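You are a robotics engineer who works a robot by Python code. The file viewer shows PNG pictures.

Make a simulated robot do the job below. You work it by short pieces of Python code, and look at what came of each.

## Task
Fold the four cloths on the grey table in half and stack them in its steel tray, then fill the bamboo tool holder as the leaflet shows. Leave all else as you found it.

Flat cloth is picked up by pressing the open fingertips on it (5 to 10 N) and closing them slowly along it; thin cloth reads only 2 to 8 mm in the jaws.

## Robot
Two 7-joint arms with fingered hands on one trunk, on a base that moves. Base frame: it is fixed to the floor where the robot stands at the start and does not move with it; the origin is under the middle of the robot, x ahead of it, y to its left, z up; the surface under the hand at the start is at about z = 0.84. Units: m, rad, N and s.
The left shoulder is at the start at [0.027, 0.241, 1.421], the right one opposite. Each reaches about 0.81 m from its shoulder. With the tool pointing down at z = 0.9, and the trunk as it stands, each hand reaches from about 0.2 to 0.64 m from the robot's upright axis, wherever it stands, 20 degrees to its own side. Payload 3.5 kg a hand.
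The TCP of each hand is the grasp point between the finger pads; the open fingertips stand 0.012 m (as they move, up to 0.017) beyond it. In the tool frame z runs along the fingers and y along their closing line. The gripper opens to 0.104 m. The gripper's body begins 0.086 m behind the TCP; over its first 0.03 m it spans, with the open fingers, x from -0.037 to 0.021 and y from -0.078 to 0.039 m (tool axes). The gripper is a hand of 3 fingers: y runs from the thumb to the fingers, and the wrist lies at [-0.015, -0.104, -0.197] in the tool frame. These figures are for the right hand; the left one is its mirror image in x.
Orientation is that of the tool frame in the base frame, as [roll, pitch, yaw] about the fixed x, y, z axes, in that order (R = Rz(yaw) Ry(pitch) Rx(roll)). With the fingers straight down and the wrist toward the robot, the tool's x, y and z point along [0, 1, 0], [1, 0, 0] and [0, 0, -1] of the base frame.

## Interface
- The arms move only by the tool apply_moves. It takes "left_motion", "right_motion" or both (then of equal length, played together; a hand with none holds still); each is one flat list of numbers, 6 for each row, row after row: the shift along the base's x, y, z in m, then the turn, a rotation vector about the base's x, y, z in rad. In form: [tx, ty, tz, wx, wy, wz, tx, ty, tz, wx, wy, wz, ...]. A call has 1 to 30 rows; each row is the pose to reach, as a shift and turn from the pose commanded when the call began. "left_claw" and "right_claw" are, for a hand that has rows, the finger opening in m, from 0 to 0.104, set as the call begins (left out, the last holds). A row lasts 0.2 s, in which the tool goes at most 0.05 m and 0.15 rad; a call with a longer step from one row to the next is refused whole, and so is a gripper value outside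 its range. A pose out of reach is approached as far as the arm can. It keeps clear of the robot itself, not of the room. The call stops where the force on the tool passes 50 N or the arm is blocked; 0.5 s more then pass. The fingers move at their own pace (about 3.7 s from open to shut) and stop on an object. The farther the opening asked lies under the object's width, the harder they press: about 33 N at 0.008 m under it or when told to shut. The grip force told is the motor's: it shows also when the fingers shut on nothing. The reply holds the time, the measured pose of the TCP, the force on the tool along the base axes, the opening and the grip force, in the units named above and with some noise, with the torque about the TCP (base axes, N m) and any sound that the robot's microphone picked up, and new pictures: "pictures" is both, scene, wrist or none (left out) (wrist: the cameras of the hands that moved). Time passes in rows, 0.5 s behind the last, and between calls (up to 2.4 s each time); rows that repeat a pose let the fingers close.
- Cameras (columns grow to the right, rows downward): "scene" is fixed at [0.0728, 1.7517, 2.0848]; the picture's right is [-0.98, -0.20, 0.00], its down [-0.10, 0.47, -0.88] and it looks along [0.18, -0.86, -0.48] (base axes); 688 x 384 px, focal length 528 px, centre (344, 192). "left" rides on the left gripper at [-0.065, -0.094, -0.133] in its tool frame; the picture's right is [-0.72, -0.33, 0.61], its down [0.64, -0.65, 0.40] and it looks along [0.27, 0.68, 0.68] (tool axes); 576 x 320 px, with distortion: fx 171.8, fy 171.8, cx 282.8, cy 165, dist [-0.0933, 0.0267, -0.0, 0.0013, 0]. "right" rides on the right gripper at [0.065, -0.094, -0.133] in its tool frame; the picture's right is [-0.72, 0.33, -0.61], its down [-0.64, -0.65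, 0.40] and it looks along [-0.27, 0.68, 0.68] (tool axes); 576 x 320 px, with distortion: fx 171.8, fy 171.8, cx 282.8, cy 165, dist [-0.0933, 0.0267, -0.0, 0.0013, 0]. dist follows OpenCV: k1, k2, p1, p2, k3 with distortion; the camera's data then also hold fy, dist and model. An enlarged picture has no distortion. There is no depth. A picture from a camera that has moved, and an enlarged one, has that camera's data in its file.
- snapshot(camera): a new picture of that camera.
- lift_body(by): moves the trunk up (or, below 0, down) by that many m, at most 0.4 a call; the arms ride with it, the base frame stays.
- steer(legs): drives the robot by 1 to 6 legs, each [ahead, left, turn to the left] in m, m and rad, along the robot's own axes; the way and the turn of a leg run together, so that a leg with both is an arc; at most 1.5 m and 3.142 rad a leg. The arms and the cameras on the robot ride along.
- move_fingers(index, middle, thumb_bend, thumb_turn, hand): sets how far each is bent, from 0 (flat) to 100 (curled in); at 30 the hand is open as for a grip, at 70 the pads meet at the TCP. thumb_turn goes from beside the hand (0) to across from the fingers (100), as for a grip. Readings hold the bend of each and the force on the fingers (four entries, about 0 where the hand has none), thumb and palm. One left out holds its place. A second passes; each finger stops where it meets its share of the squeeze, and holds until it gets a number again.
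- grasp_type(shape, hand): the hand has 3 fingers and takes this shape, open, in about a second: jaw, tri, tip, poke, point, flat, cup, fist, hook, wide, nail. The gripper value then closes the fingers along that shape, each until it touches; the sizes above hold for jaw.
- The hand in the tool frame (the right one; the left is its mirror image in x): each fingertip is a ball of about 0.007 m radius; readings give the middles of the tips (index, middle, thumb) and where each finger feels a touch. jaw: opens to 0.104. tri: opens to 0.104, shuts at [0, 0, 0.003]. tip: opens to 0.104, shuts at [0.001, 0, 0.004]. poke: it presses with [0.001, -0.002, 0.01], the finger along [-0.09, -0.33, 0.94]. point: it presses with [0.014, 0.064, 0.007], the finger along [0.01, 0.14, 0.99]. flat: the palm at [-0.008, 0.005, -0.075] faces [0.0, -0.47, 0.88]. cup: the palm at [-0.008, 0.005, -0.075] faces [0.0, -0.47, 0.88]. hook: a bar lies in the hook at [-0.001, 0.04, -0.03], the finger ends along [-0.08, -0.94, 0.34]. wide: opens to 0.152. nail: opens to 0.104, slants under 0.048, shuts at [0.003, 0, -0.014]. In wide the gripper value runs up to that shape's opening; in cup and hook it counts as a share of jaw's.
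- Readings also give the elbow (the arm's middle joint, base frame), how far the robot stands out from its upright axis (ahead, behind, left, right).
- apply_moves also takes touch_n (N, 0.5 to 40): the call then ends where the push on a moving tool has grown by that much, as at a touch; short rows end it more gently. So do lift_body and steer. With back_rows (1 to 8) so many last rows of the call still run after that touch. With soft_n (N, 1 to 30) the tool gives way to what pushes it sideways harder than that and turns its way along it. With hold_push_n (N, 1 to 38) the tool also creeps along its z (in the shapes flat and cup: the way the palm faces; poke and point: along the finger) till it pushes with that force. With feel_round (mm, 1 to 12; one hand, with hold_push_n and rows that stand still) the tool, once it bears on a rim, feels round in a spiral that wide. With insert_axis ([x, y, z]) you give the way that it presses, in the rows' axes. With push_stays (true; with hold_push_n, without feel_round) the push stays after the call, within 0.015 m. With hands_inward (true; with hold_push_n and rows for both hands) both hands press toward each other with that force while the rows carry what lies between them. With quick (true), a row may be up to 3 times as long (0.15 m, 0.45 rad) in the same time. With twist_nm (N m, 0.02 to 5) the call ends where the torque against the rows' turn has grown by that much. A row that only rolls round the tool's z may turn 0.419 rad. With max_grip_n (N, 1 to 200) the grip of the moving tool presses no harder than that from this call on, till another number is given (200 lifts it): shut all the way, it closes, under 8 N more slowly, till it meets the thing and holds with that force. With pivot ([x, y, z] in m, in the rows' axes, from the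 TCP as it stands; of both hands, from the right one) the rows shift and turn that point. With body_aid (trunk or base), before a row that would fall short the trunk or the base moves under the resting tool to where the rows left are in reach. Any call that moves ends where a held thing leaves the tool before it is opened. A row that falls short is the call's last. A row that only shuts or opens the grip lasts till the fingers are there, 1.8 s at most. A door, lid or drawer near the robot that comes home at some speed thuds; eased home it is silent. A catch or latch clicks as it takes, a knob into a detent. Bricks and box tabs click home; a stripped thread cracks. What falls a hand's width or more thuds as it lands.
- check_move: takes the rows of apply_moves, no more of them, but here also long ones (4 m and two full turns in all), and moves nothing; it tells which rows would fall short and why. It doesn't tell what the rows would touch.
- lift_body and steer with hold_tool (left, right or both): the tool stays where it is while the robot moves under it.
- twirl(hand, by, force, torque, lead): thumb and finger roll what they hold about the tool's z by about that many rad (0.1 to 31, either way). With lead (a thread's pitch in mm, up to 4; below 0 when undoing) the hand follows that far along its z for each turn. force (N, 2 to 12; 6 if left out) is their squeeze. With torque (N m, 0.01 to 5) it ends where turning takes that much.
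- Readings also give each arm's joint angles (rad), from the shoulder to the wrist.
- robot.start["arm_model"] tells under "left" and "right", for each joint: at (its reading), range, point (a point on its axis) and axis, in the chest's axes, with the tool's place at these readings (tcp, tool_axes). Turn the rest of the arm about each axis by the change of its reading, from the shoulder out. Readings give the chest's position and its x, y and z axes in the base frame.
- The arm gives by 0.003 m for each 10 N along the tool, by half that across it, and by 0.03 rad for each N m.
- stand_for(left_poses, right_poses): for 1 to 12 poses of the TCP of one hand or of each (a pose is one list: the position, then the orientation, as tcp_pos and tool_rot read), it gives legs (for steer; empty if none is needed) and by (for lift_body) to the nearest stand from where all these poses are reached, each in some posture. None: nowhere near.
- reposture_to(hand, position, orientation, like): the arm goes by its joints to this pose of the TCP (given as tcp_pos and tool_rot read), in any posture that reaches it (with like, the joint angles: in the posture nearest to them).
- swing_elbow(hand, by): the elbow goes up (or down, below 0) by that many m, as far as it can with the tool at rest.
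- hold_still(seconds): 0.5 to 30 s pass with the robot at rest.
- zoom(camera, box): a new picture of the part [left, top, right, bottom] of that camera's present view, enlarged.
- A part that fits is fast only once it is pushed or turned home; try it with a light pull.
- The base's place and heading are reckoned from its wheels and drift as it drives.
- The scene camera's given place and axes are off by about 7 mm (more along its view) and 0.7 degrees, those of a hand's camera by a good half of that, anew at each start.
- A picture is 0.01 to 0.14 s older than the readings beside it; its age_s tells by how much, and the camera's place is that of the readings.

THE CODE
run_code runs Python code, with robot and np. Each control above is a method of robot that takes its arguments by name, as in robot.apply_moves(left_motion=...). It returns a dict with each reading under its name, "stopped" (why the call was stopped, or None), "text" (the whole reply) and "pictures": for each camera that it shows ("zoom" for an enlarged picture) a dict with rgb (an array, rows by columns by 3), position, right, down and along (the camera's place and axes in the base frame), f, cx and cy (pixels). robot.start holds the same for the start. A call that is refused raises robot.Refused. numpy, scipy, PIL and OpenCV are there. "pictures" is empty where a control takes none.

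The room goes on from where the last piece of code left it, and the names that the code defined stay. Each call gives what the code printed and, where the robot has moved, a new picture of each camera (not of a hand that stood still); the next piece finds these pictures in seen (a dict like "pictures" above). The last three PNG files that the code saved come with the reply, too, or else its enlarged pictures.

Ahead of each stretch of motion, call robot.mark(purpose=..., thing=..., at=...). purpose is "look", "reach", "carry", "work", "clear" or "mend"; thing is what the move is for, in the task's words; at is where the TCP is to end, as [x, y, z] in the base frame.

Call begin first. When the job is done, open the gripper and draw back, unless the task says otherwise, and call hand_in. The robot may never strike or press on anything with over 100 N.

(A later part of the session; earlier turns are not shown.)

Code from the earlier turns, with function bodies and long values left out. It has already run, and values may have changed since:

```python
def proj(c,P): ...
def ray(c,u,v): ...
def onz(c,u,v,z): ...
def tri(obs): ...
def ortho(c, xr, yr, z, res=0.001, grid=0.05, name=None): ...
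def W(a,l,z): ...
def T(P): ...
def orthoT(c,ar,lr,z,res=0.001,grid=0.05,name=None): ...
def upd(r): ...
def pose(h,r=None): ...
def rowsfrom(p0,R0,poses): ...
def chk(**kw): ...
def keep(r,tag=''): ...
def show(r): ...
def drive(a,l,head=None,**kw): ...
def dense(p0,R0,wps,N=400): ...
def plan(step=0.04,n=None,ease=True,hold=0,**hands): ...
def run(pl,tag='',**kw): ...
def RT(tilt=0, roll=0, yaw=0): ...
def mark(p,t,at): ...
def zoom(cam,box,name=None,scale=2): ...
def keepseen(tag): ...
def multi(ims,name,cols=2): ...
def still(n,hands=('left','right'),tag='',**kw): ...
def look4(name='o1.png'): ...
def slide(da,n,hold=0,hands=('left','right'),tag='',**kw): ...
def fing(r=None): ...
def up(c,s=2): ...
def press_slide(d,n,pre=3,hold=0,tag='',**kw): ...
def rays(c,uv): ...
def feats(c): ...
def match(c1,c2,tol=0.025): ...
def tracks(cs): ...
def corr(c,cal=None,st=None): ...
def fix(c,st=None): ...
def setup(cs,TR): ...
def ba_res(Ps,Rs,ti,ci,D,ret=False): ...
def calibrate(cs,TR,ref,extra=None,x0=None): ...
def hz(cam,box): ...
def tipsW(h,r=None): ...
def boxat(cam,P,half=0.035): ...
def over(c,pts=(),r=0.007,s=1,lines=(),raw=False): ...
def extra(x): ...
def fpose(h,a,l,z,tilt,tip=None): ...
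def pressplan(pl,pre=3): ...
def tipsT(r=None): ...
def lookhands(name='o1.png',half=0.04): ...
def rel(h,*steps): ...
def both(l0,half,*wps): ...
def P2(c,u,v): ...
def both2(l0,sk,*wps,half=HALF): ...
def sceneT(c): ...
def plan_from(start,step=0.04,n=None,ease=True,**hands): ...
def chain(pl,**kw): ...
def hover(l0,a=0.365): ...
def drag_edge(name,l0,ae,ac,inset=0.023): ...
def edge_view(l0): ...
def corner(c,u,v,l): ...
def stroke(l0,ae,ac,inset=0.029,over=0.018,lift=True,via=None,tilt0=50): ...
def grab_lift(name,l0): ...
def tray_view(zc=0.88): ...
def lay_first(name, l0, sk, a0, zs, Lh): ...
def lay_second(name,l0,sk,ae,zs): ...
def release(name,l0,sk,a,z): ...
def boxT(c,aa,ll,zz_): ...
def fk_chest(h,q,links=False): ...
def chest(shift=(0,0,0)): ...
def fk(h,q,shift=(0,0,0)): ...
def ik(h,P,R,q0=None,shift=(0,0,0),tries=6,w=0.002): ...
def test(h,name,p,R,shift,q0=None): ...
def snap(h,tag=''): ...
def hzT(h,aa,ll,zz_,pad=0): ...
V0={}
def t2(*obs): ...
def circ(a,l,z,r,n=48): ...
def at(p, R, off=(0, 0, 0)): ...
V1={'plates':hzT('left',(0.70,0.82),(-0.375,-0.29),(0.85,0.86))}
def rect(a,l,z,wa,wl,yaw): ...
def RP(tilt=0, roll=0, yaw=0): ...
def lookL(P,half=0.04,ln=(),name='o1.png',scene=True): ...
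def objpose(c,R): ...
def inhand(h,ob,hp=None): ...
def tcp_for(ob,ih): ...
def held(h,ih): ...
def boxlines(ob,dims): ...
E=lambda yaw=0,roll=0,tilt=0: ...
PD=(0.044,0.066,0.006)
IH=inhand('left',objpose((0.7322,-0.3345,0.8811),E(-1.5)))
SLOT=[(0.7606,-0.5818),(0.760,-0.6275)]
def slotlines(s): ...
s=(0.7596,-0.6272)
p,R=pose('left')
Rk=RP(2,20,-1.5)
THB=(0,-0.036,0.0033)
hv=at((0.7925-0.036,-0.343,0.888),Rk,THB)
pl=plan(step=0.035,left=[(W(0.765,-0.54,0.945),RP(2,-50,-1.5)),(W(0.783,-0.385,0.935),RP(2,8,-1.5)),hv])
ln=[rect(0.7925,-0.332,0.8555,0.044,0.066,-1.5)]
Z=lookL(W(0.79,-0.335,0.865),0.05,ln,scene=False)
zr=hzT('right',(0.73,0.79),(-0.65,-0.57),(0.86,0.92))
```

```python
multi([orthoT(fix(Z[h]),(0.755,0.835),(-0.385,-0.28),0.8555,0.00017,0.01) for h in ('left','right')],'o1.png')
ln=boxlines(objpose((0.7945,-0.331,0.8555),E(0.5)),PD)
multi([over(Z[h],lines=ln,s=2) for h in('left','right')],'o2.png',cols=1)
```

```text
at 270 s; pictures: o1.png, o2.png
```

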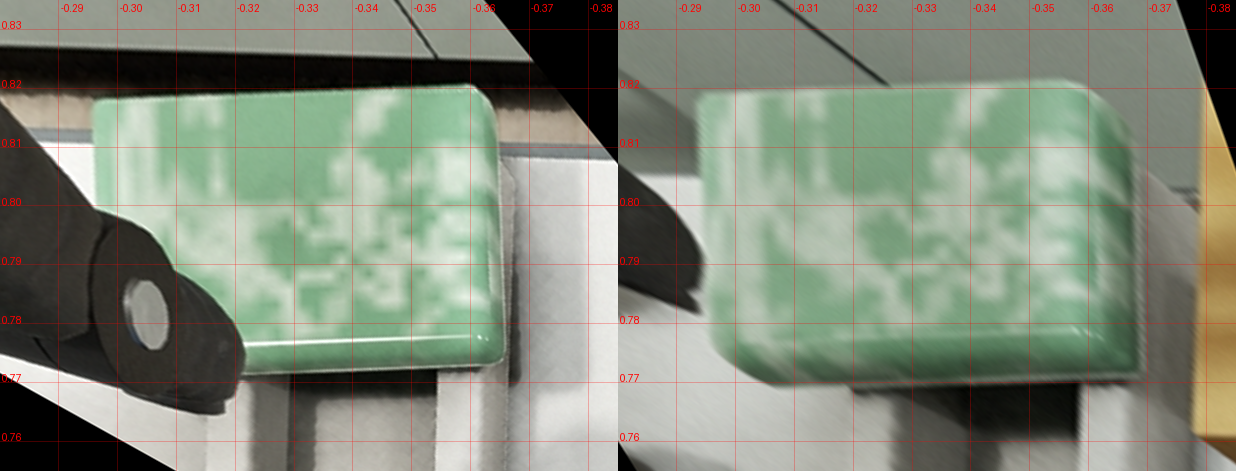

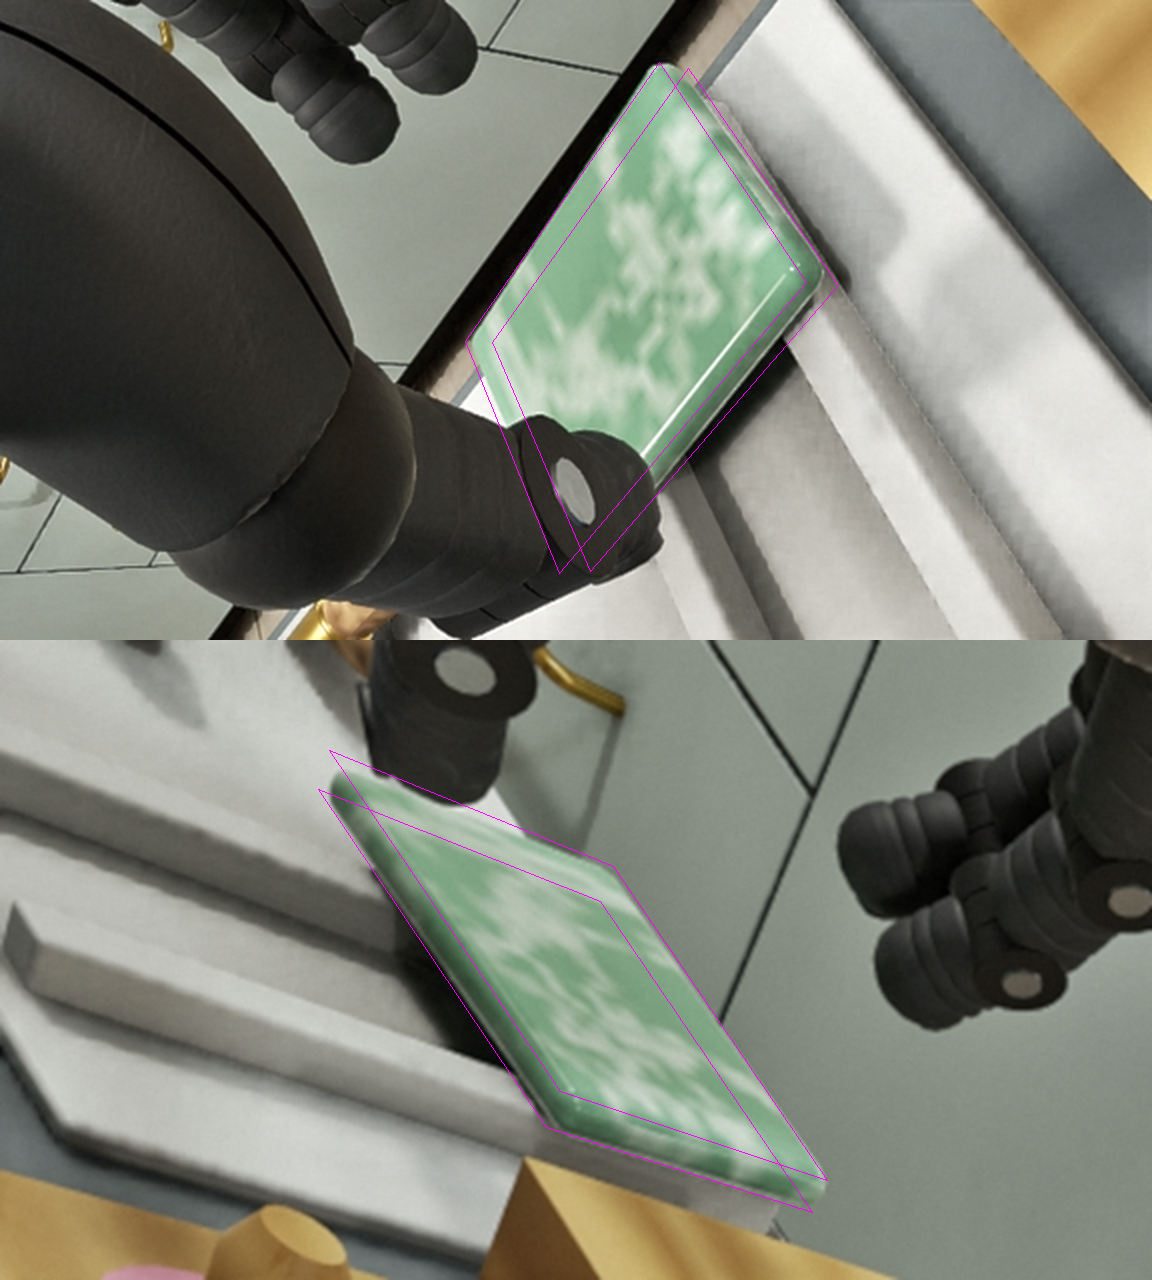

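```python
Rk=RP(0.5,20,2); 
g=at((0.7952,-0.3425,0.8553),Rk,(0,0,0.0035))
pl=plan(n=4,ease=False,left=[(g[0]+W(0,0,0.015),Rk),g]); rr=chk(**pl)
r=run(pl); tipsT()
r=still(3,hands=('left',),left_claw=0.0,max_grip_n=10); tipsT(); fing()
hp=pose('left')
if 0.035<r['left_width']<0.05 and r['stopped'] is None:
    mark('carry','green stone plate',W(0.76,-0.58,0.893))
    r=run({'left':rel('left',(0,0,0.004),(-0.001,0,0.013),(-0.004,-0.002,0.028))},pictures='wrist'); tipsT(); fing()
IH=inhand('left',objpose((0.795,-0.331,0.8555),E(2)),hp)
Z=lookL(pose('left')[0],0.05,boxlines(held('left',IH),PD),scene=False)
```

```text
every row is in reach
left fingertips at the last pose, as now bent (base frame): [[0.633, -0.639, 0.853], [0.639, -0.624, 0.859], [0.567, -0.609, 0.856]]
t=271.5 stopped=None base=[-0.0943, -0.5108, -0.402]
 left T=[ 0.7947 -0.3438  0.8592] rot=[19.7 -0.1  2.4] F=[-0.6 -1.1  1.7] w=0.0573 g=0.1
 right T=[ 0.62   -0.7592  0.9708] rot=[ 2.3 -9.9 24.7] F=[ 0.5 -0.1  0.1] w=0.0392 g=0.0
left [[0.831, -0.3463, 0.8542], [0.8298, -0.3306, 0.8597], [0.758, -0.3445, 0.8562]]
right [[0.6417, -0.7421, 0.9714], [0.6496, -0.7573, 0.9723], [0.5952, -0.7707, 0.9626]]
t=273.0 stopped=None base=[-0.0943, -0.5108, -0.402]
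 left T=[ 0.7949 -0.3434  0.8588] rot=[19.8 -0.1  2.4] F=[-0.6 -1.1  1.8] w=0.0400 g=10.0
 right T=[ 0.62   -0.7592  0.9707] rot=[ 2.3 -9.9 24.7] F=[0.8 0.1 0.1] w=0.0392 g=0.2
left [[0.8213, -0.3473, 0.8533], [0.8214, -0.3303, 0.8592], [0.7665, -0.3432, 0.8558]]
right [[0.6417, -0.7421, 0.9713], [0.6496, -0.7573, 0.9722], [0.5952, -0.7707, 0.9625]]
{'left_moment': [0.11, 0.01, 0.01], 'left_finger forces': [5.9, 3.2, 0.1, 0.0, 9.0, 0.0], 'left_fingertips': [[-0.0066, 0.0262, 0.0037], [0.0114, 0.027, 0.0039], [0.0003, -0.0284, 0.003]], 'left_touch': [[-0.0069, 0.0211, 0.0042], [0.0115, 0.0212, 0.0044], [-0.0009, -0.0238, 0.0027]], 'left_joint angles': [1.363, 0.201, -1.452, 0.92, 0.55, -1.199, 0.857], 'right_moment': [0.03, 0.1, 0.02], 'right_finger forces': [0.0, 0.0, 0.0, 0.0, 0.0, 0.0], 'right_fingertips': [[0.0065, 0.0266, 0.0041], [-0.0106, 0.0275, 0.0034], [-0.0001, -0.0283, 0.0033]], 'right_joint angles': [1.274, 1.22, -1.258, 2.114, 0.976, -0.838, 0.6]}
t=274.0 stopped=None base=[-0.0943, -0.5108, -0.402]
 left T=[ 0.7905 -0.3462  0.8873] rot=[19.8 -0.1  2.4] F=[-0.2 -1.   0.4] w=0.0396 g=10.1
 right T=[ 0.6199 -0.7594  0.9707] rot=[ 2.3 -9.9 24.7] F=[ 0.9 -0.2  0.1] w=0.0392 g=0.1
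left [[0.817, -0.3501, 0.8818], [0.817, -0.3331, 0.8877], [0.7621, -0.346, 0.8843]]
right [[0.6416, -0.7422, 0.9713], [0.6495, -0.7574, 0.9722], [0.5952, -0.7709, 0.9625]]
{'left_moment': [0.11, 0.02, -0.02], 'left_finger forces': [6.0, 3.0, 0.0, 0.0, 9.1, 0.1], 'left_fingertips': [[-0.0066, 0.0262, 0.0037], [0.0114, 0.027, 0.0039], [0.0003, -0.0284, 0.003]], 'left_touch': [[-0.0067, 0.0209, 0.0042], [0.0104, 0.0208, 0.004], [0.0, -0.0243, 0.0033]], 'left_joint angles': [1.396, 0.236, -1.428, 1.018, 0.564, -1.279, 0.853], 'right_moment': [0.06, 0.1, 0.04], 'right_finger forces': [0.0, 0.0, 0.1, 0.0, 0.0, 0.0], 'right_fingertips': [[0.0065, 0.0266, 0.0041], [-0.0106, 0.0275, 0.0034], [-0.0001, -0.0283, 0.0033]], 'right_joint angles': [1.274, 1.22, -1.26, 2.114, 0.976, -0.838, 0.6]}
at 274 s; pictures: scene, left, o1.png
```

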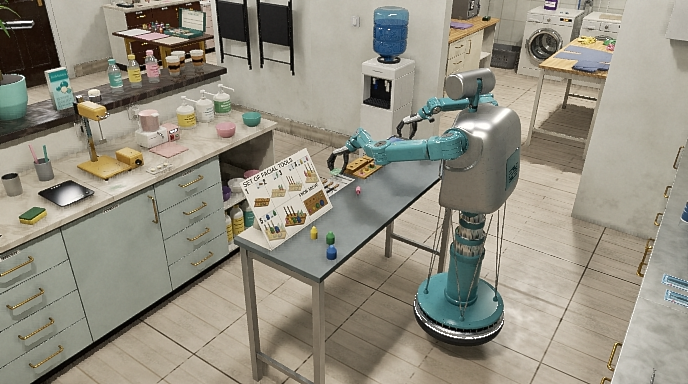

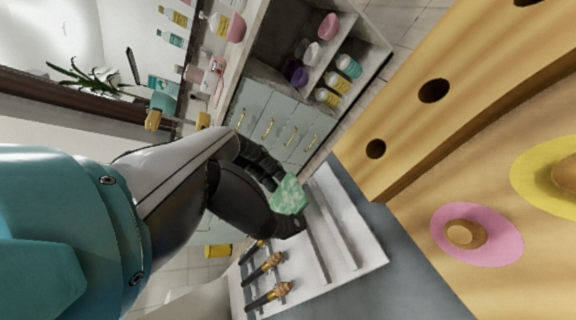

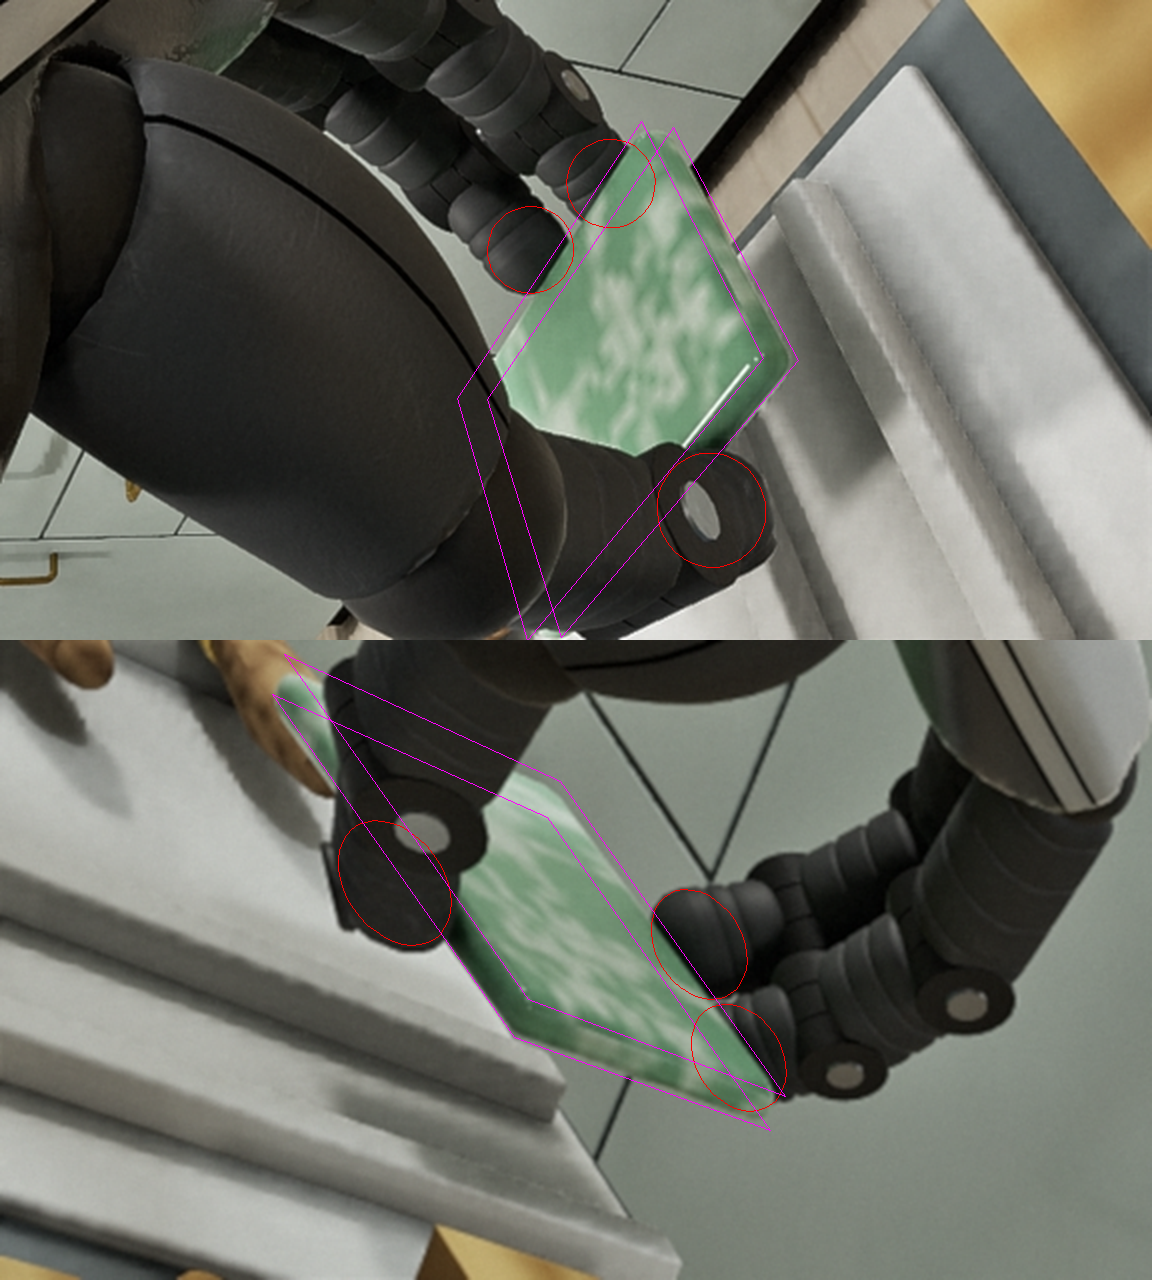

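```python
IH=inhand('left',objpose((0.7942,-0.331,0.8553),E(2)),hp)
s=(0.7603,-0.5816)
pl=plan(step=0.03,left=[tcp_for(objpose((0.778,-0.365,0.925),E(0.5,-18)),IH),tcp_for(objpose((0.764,-0.50,0.95),E(-1.8,-72)),IH),tcp_for(objpose((s[0],s[1]+0.006,0.934),E(-1.8,-90)),IH),tcp_for(objpose((*s,0.912),E(-1.8,-90)),IH)])
r=run(pl,pictures='wrist'); fing()
Z=lookL(W(s[0],s[1],0.89),0.05,boxlines(held('left',IH),PD)+slotlines(s),scene=False)
print(T(held('left',IH)[0]))
```

```text
t=278.8 stopped=None base=[-0.0943, -0.5108, -0.402]
 left T=[ 0.7609 -0.5778  0.9234] rot=[-70.1   1.   -0.7] F=[ 5.3  2.9 -3.2] w=0.0396 g=10.0
 right T=[ 0.62   -0.7593  0.9707] rot=[ 2.3 -9.9 24.7] F=[0.7 0.7 0. ] w=0.0392 g=0.0
{'left_moment': [-0.42, 0.15, -0.76], 'left_finger forces': [6.0, 3.1, 0.0, 0.0, 9.1, 0.0], 'left_fingertips': [[-0.0066, 0.0262, 0.0037], [0.0114, 0.027, 0.0039], [0.0003, -0.0284, 0.003]], 'left_touch': [[-0.0052, 0.0214, 0.0042], [0.0111, 0.0216, 0.0042], [-0.0002, -0.0236, 0.0029]], 'left_joint angles': [0.948, 0.134, -0.826, 0.983, 1.55, -0.429, 0.4], 'right_moment': [-0.04, 0.11, -0.03], 'right_finger forces': [0.1, 0.0, 0.0, 0.1, 0.1, 0.0], 'right_fingertips': [[0.0065, 0.0266, 0.0041], [-0.0106, 0.0275, 0.0034], [-0.0001, -0.0283, 0.0033]], 'right_joint angles': [1.274, 1.22, -1.26, 2.114, 0.974, -0.836, 0.6]}
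[ 0.760471   -0.58124126  0.91098665]
at 279 s; pictures: scene, left, o1.png
```

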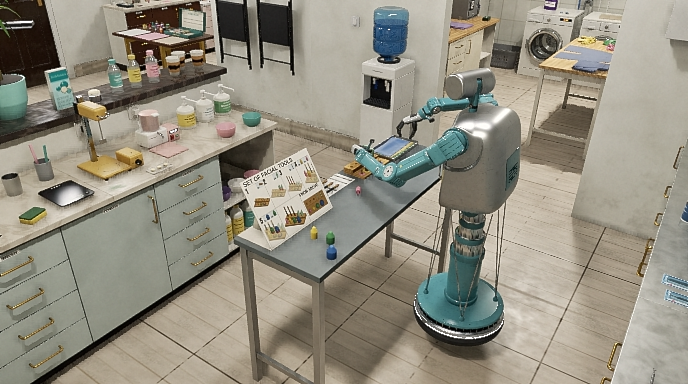

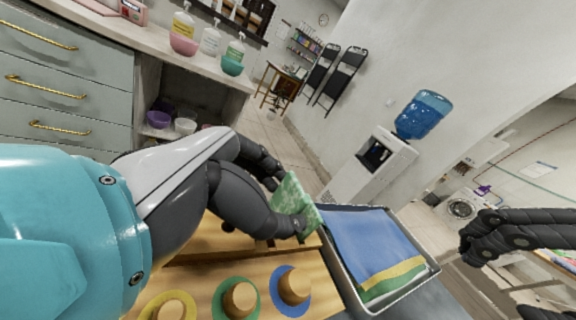

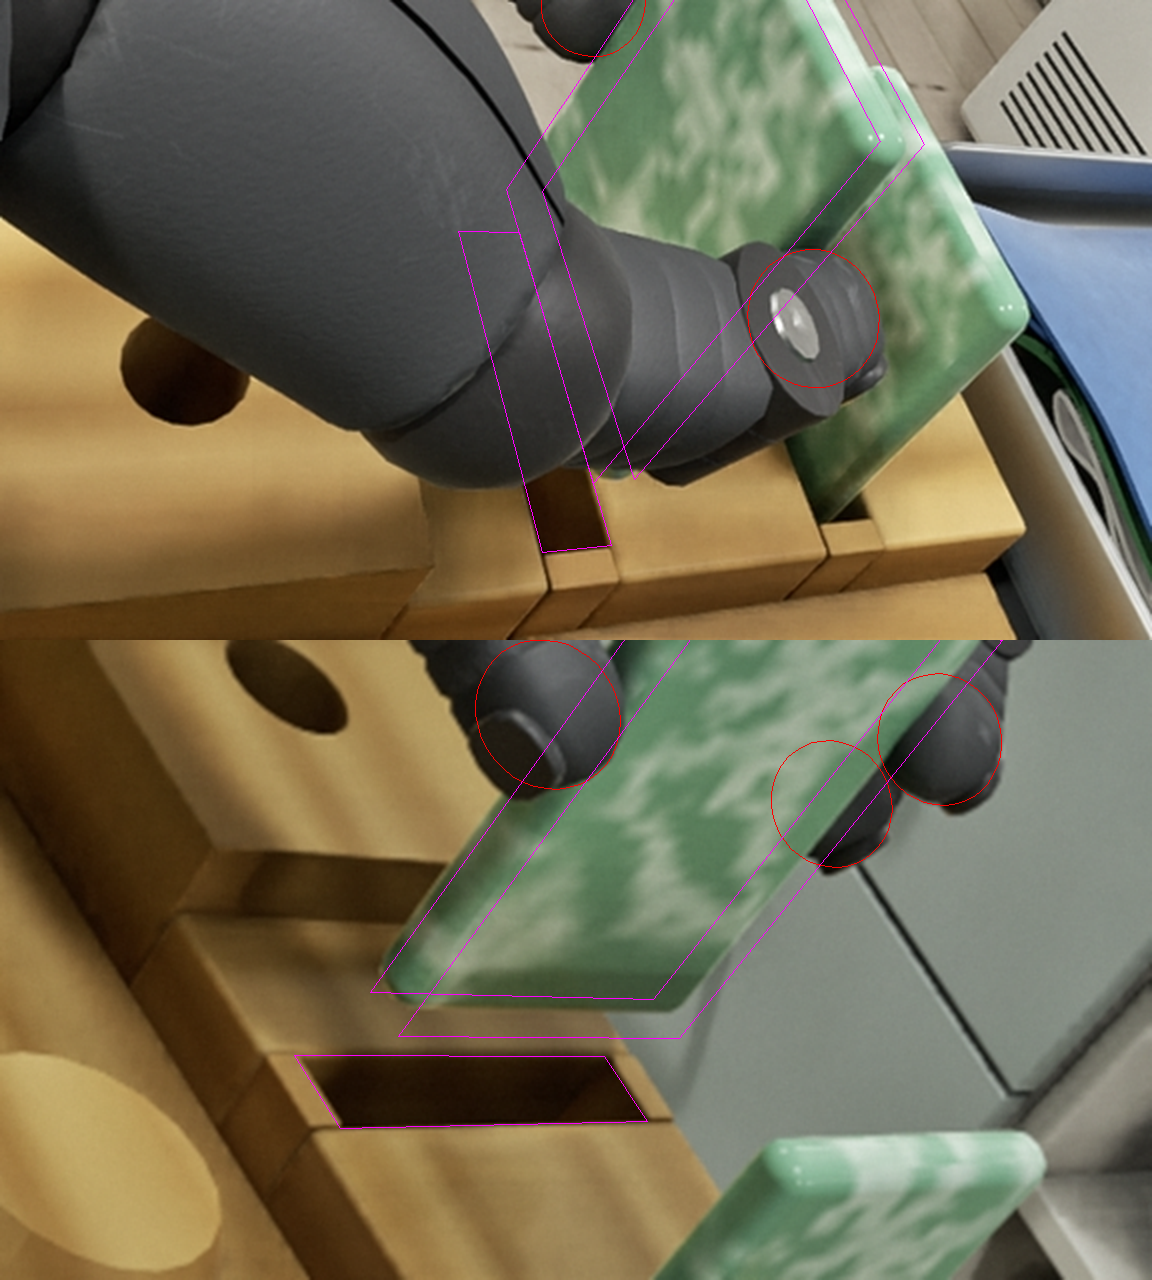

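```python
s=(0.7606,-0.5820)
pl=plan(n=5,ease=False,left=[tcp_for(objpose((*s,0.90),E(-1.8,-90)),IH),tcp_for(objpose((*s,0.880),E(-1.8,-90)),IH)])
r=run(pl,touch_n=3.5,pictures='wrist'); fing(); print(T(held('left',IH)[0]))
Z=lookL(W(s[0],s[1],0.88),0.045,boxlines(held('left',IH),PD)+slotlines(s),scene=False)
```

```text
t=280.6 stopped=None base=[-0.0943, -0.5108, -0.402]
 left T=[ 0.7606 -0.5781  0.8924] rot=[-70.1   1.   -0.7] F=[ 5.4  2.9 -3.2] w=0.0396 g=10.4
 right T=[ 0.62   -0.7592  0.9707] rot=[ 2.3 -9.9 24.7] F=[ 0.7  0.5 -0.1] w=0.0392 g=0.0
{'left_moment': [-0.42, 0.16, -0.77], 'left_finger forces': [5.9, 3.1, 0.1, 0.0, 9.1, 0.0], 'left_fingertips': [[-0.0066, 0.0262, 0.0037], [0.0114, 0.027, 0.0039], [0.0003, -0.0284, 0.003]], 'left_touch': [[-0.0053, 0.021, 0.0041], [0.0106, 0.0205, 0.0035], [0.0002, -0.025, 0.0033]], 'left_joint angles': [0.909, 0.065, -0.735, 0.852, 1.665, -0.456, 0.148], 'right_moment': [-0.02, 0.08, -0.02], 'right_finger forces': [0.0, 0.0, 0.0, 0.0, 0.0, 0.1], 'right_fingertips': [[0.0065, 0.0266, 0.0041], [-0.0106, 0.0275, 0.0034], [-0.0001, -0.0283, 0.0033]], 'right_joint angles': [1.274, 1.22, -1.26, 2.114, 0.974, -0.836, 0.6]}
[ 0.76017858 -0.58157962  0.87998665]
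at 281 s; pictures: scene, left, o1.png
```

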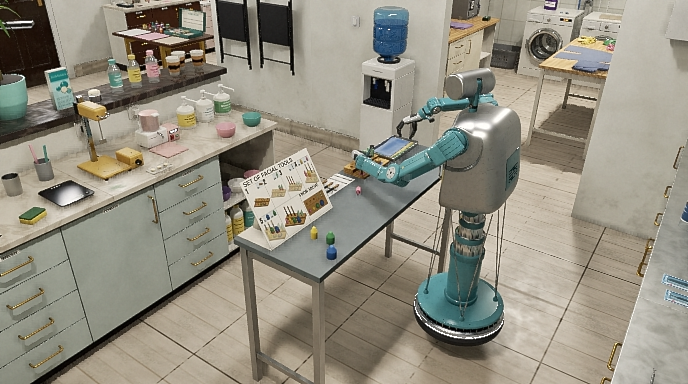

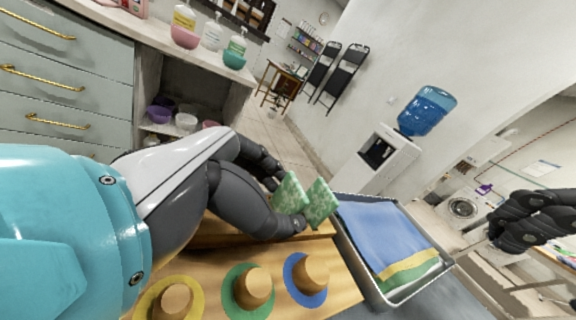

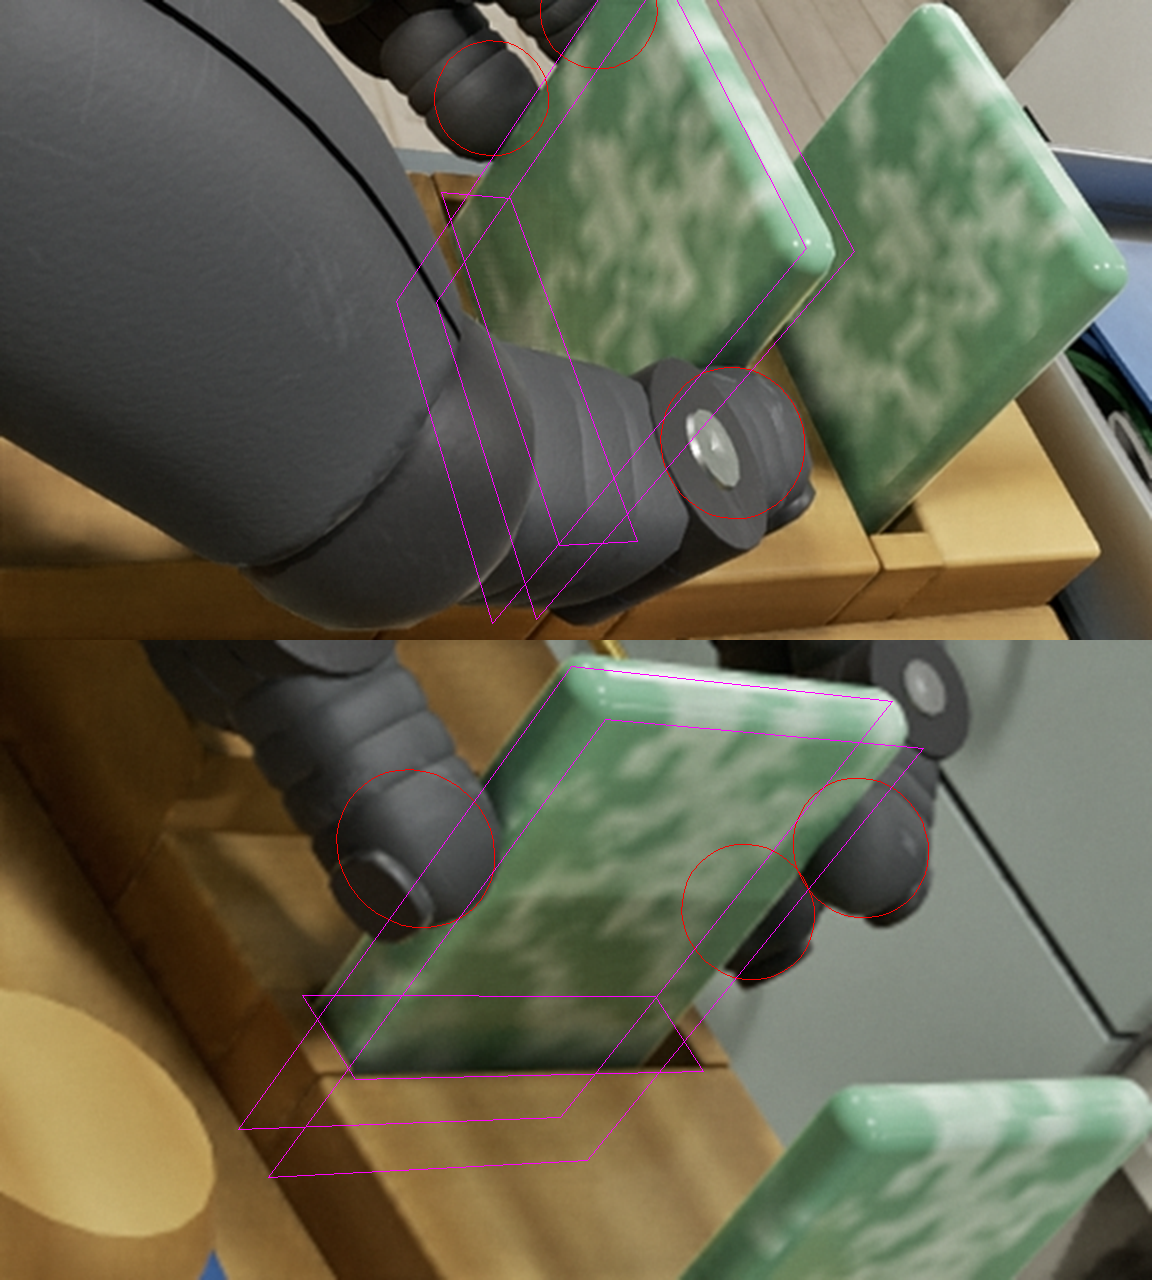

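```python
multi([orthoT(fix(c),(0.695,0.825),(-0.29,-0.11),0.857,0.00022,0.01) for c in (V1['br'],V1['brR'],V0['Lplates'])],'o1.png',cols=2)
multi([up(V1['br'],2),up(V1['brR'],2)],'o2.png',cols=1)
```

```text
at 281 s; pictures: o1.png, o2.png
```

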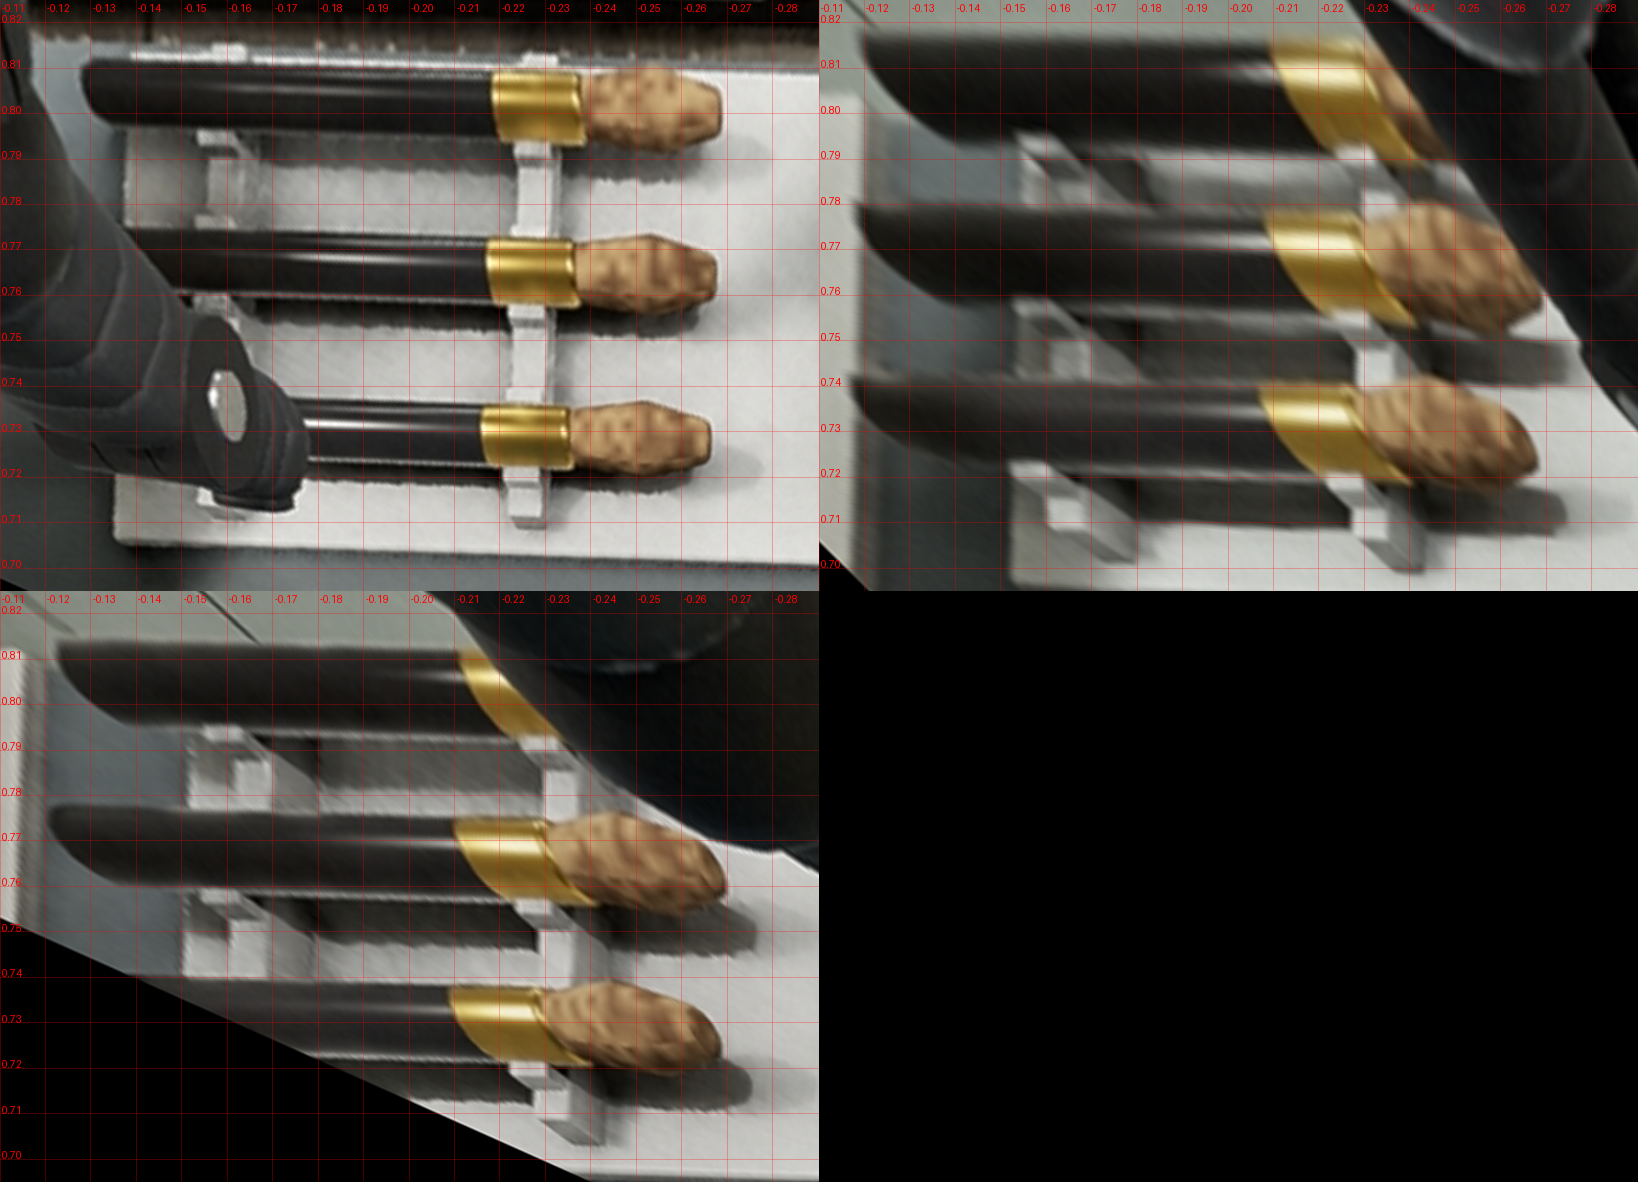

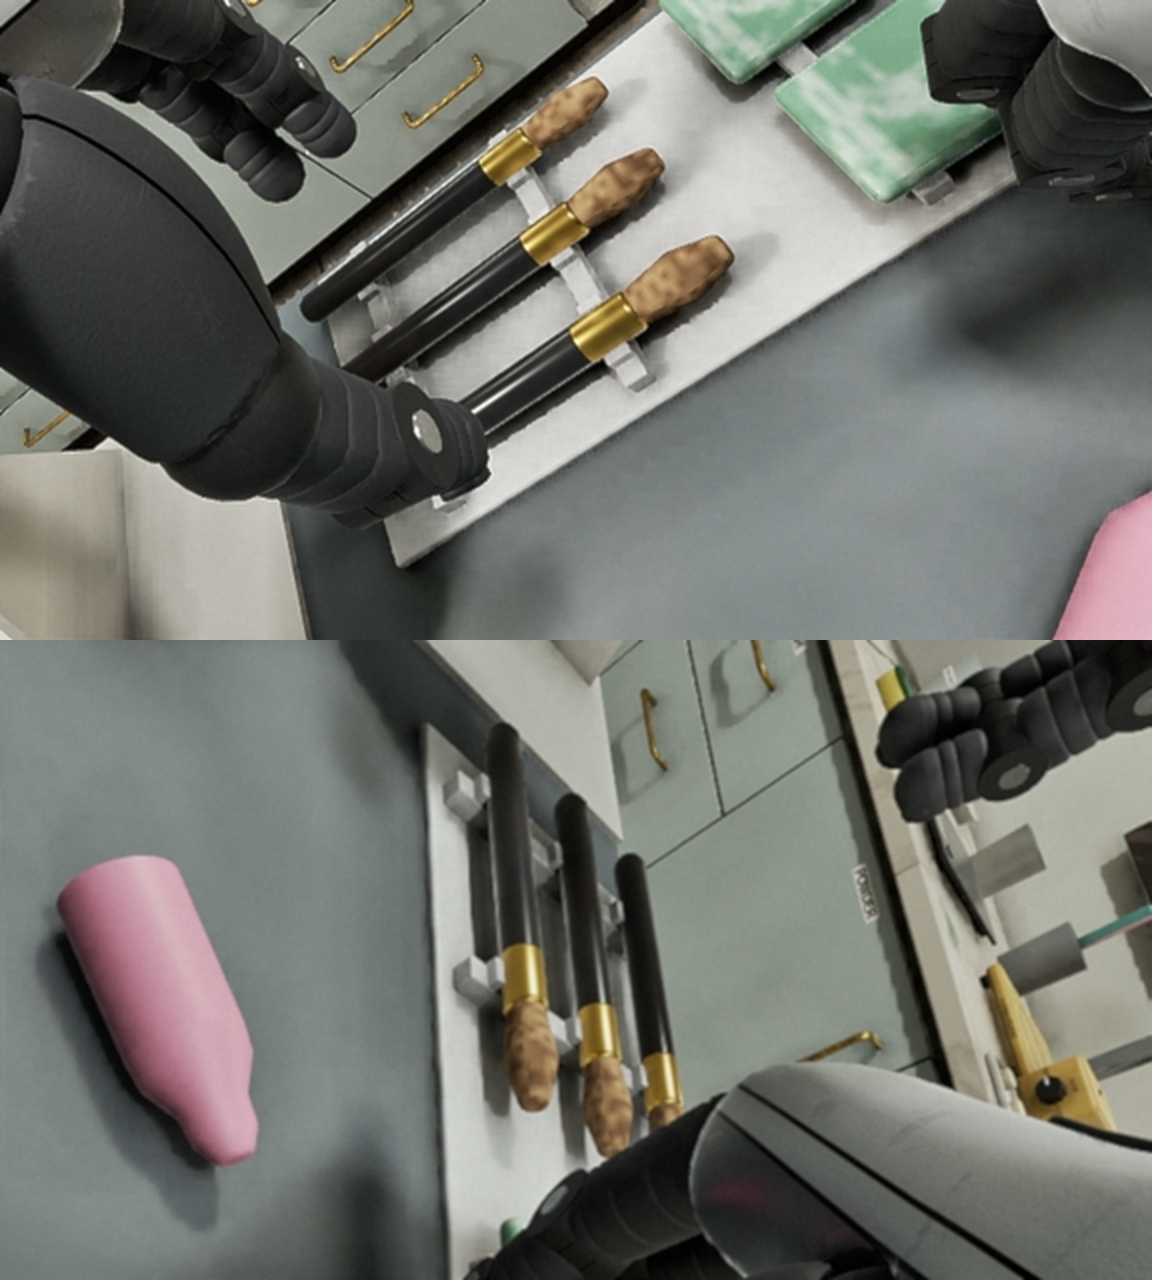

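```python
mark('clear','green stone plate',W(0.76,-0.55,0.92))
r=still(2,hands=('left',),left_claw=0.056)
p,R=pose('left')
r=run(plan(n=3,ease=False,left=[(p+W(0,0.024,0.022),R)]))
BR=[0.730,0.7665,0.8025]; LG=-0.203; ZB=0.8575
Rb=RP(12,15,-1.5); OB=(0.001,0,0.0036)
mark('reach','brush',at((BR[0],LG,ZB),Rb,OB)[0])
pl=plan(step=0.04,left=[(W(0.755,-0.49,0.945),RP(3,-52,-1.5)),(W(0.735,-0.27,0.94),RP(10,5,-1.5)),at((BR[0],LG,ZB+0.03),Rb,OB)])
r=run(pl,left_claw=0.019,pictures='wrist'); tipsT()
def cyl(c,ob,y0,y1,r):
    # silhouette lines of a cylinder along the object's y axis
    f=fix(c); A=ob[0]+ob[1].apply([0,y0,0]); B=ob[0]+ob[1].apply([0,y1,0]); ax=(B-A)/np.linalg.norm(B-A)
    n=np.cross(ax,A-f['position']); n/=np.linalg.norm(n); m=np.cross(n,ax); t=np.linspace(0,2*np.pi,30)
    return [[A+r*n,B+r*n],[A-r*n,B-r*n]]+[[P+r*(np.cos(x)*n+np.sin(x)*m) for x in t] for P in(A,B)]
def brushl(c,ob): return cyl(c,ob,0.075,-0.014,0.0057)+cyl(c,ob,-0.014,-0.033,0.0062)
def lookB(P,half,obs,extra=(),name='o1.png',tips=True):
    Z={h:hz(h,boxat(h,P,half)) for h in('left','right')}
    multi([over(Z[h],tipsW('left') if tips else (),lines=sum([brushl(Z[h],ob) for ob in obs],[])+list(extra),s=2) for h in Z],name,cols=1); return Z
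Z=lookB(W(0.75,-0.20,0.865),0.06,[objpose((a,LG,ZB),E(-1.5)) for a in BR])
zr=hzT('right',(0.73,0.79),(-0.65,-0.50),(0.86,0.92)); up(zr,2).save('o2.png')
```

```text
t=281.9 stopped=None base=[-0.0943, -0.5108, -0.402]
 left T=[ 0.7604 -0.5784  0.8928] rot=[-70.1   1.3  -1.1] F=[ 5.5  2.8 -2.8] w=0.0548 g=0.1
 right T=[ 0.62   -0.7592  0.9706] rot=[ 2.3 -9.9 24.7] F=[1.  0.2 0.1] w=0.0392 g=0.0
t=282.9 stopped=None base=[-0.0943, -0.5108, -0.402]
 left T=[ 0.7601 -0.5544  0.9143] rot=[-70.1   1.3  -1.1] F=[ 5.5  2.4 -3.3] w=0.0548 g=0.1
 right T=[ 0.62   -0.7592  0.9707] rot=[ 2.3 -9.9 24.7] F=[ 0.3  0.6 -0.3] w=0.0392 g=0.1
t=286.6 stopped=None base=[-0.0943, -0.5109, -0.402]
 left T=[ 0.7295 -0.2046  0.8908] rot=[ 14.7 -12.2  -0.1] F=[ 0.4 -1.2  1.1] w=0.0196 g=0.1
 right T=[ 0.62   -0.7595  0.9707] rot=[ 2.3 -9.9 24.7] F=[ 0.4  0.4 -0.1] w=0.0392 g=0.0
left [[0.7473, -0.2105, 0.8888], [0.7457, -0.1933, 0.8932], [0.7132, -0.2037, 0.8841]]
right [[0.6417, -0.7423, 0.9713], [0.6495, -0.7575, 0.9722], [0.5952, -0.771, 0.9625]]
at 287 s; pictures: scene, left, o1.png, o2.png
```

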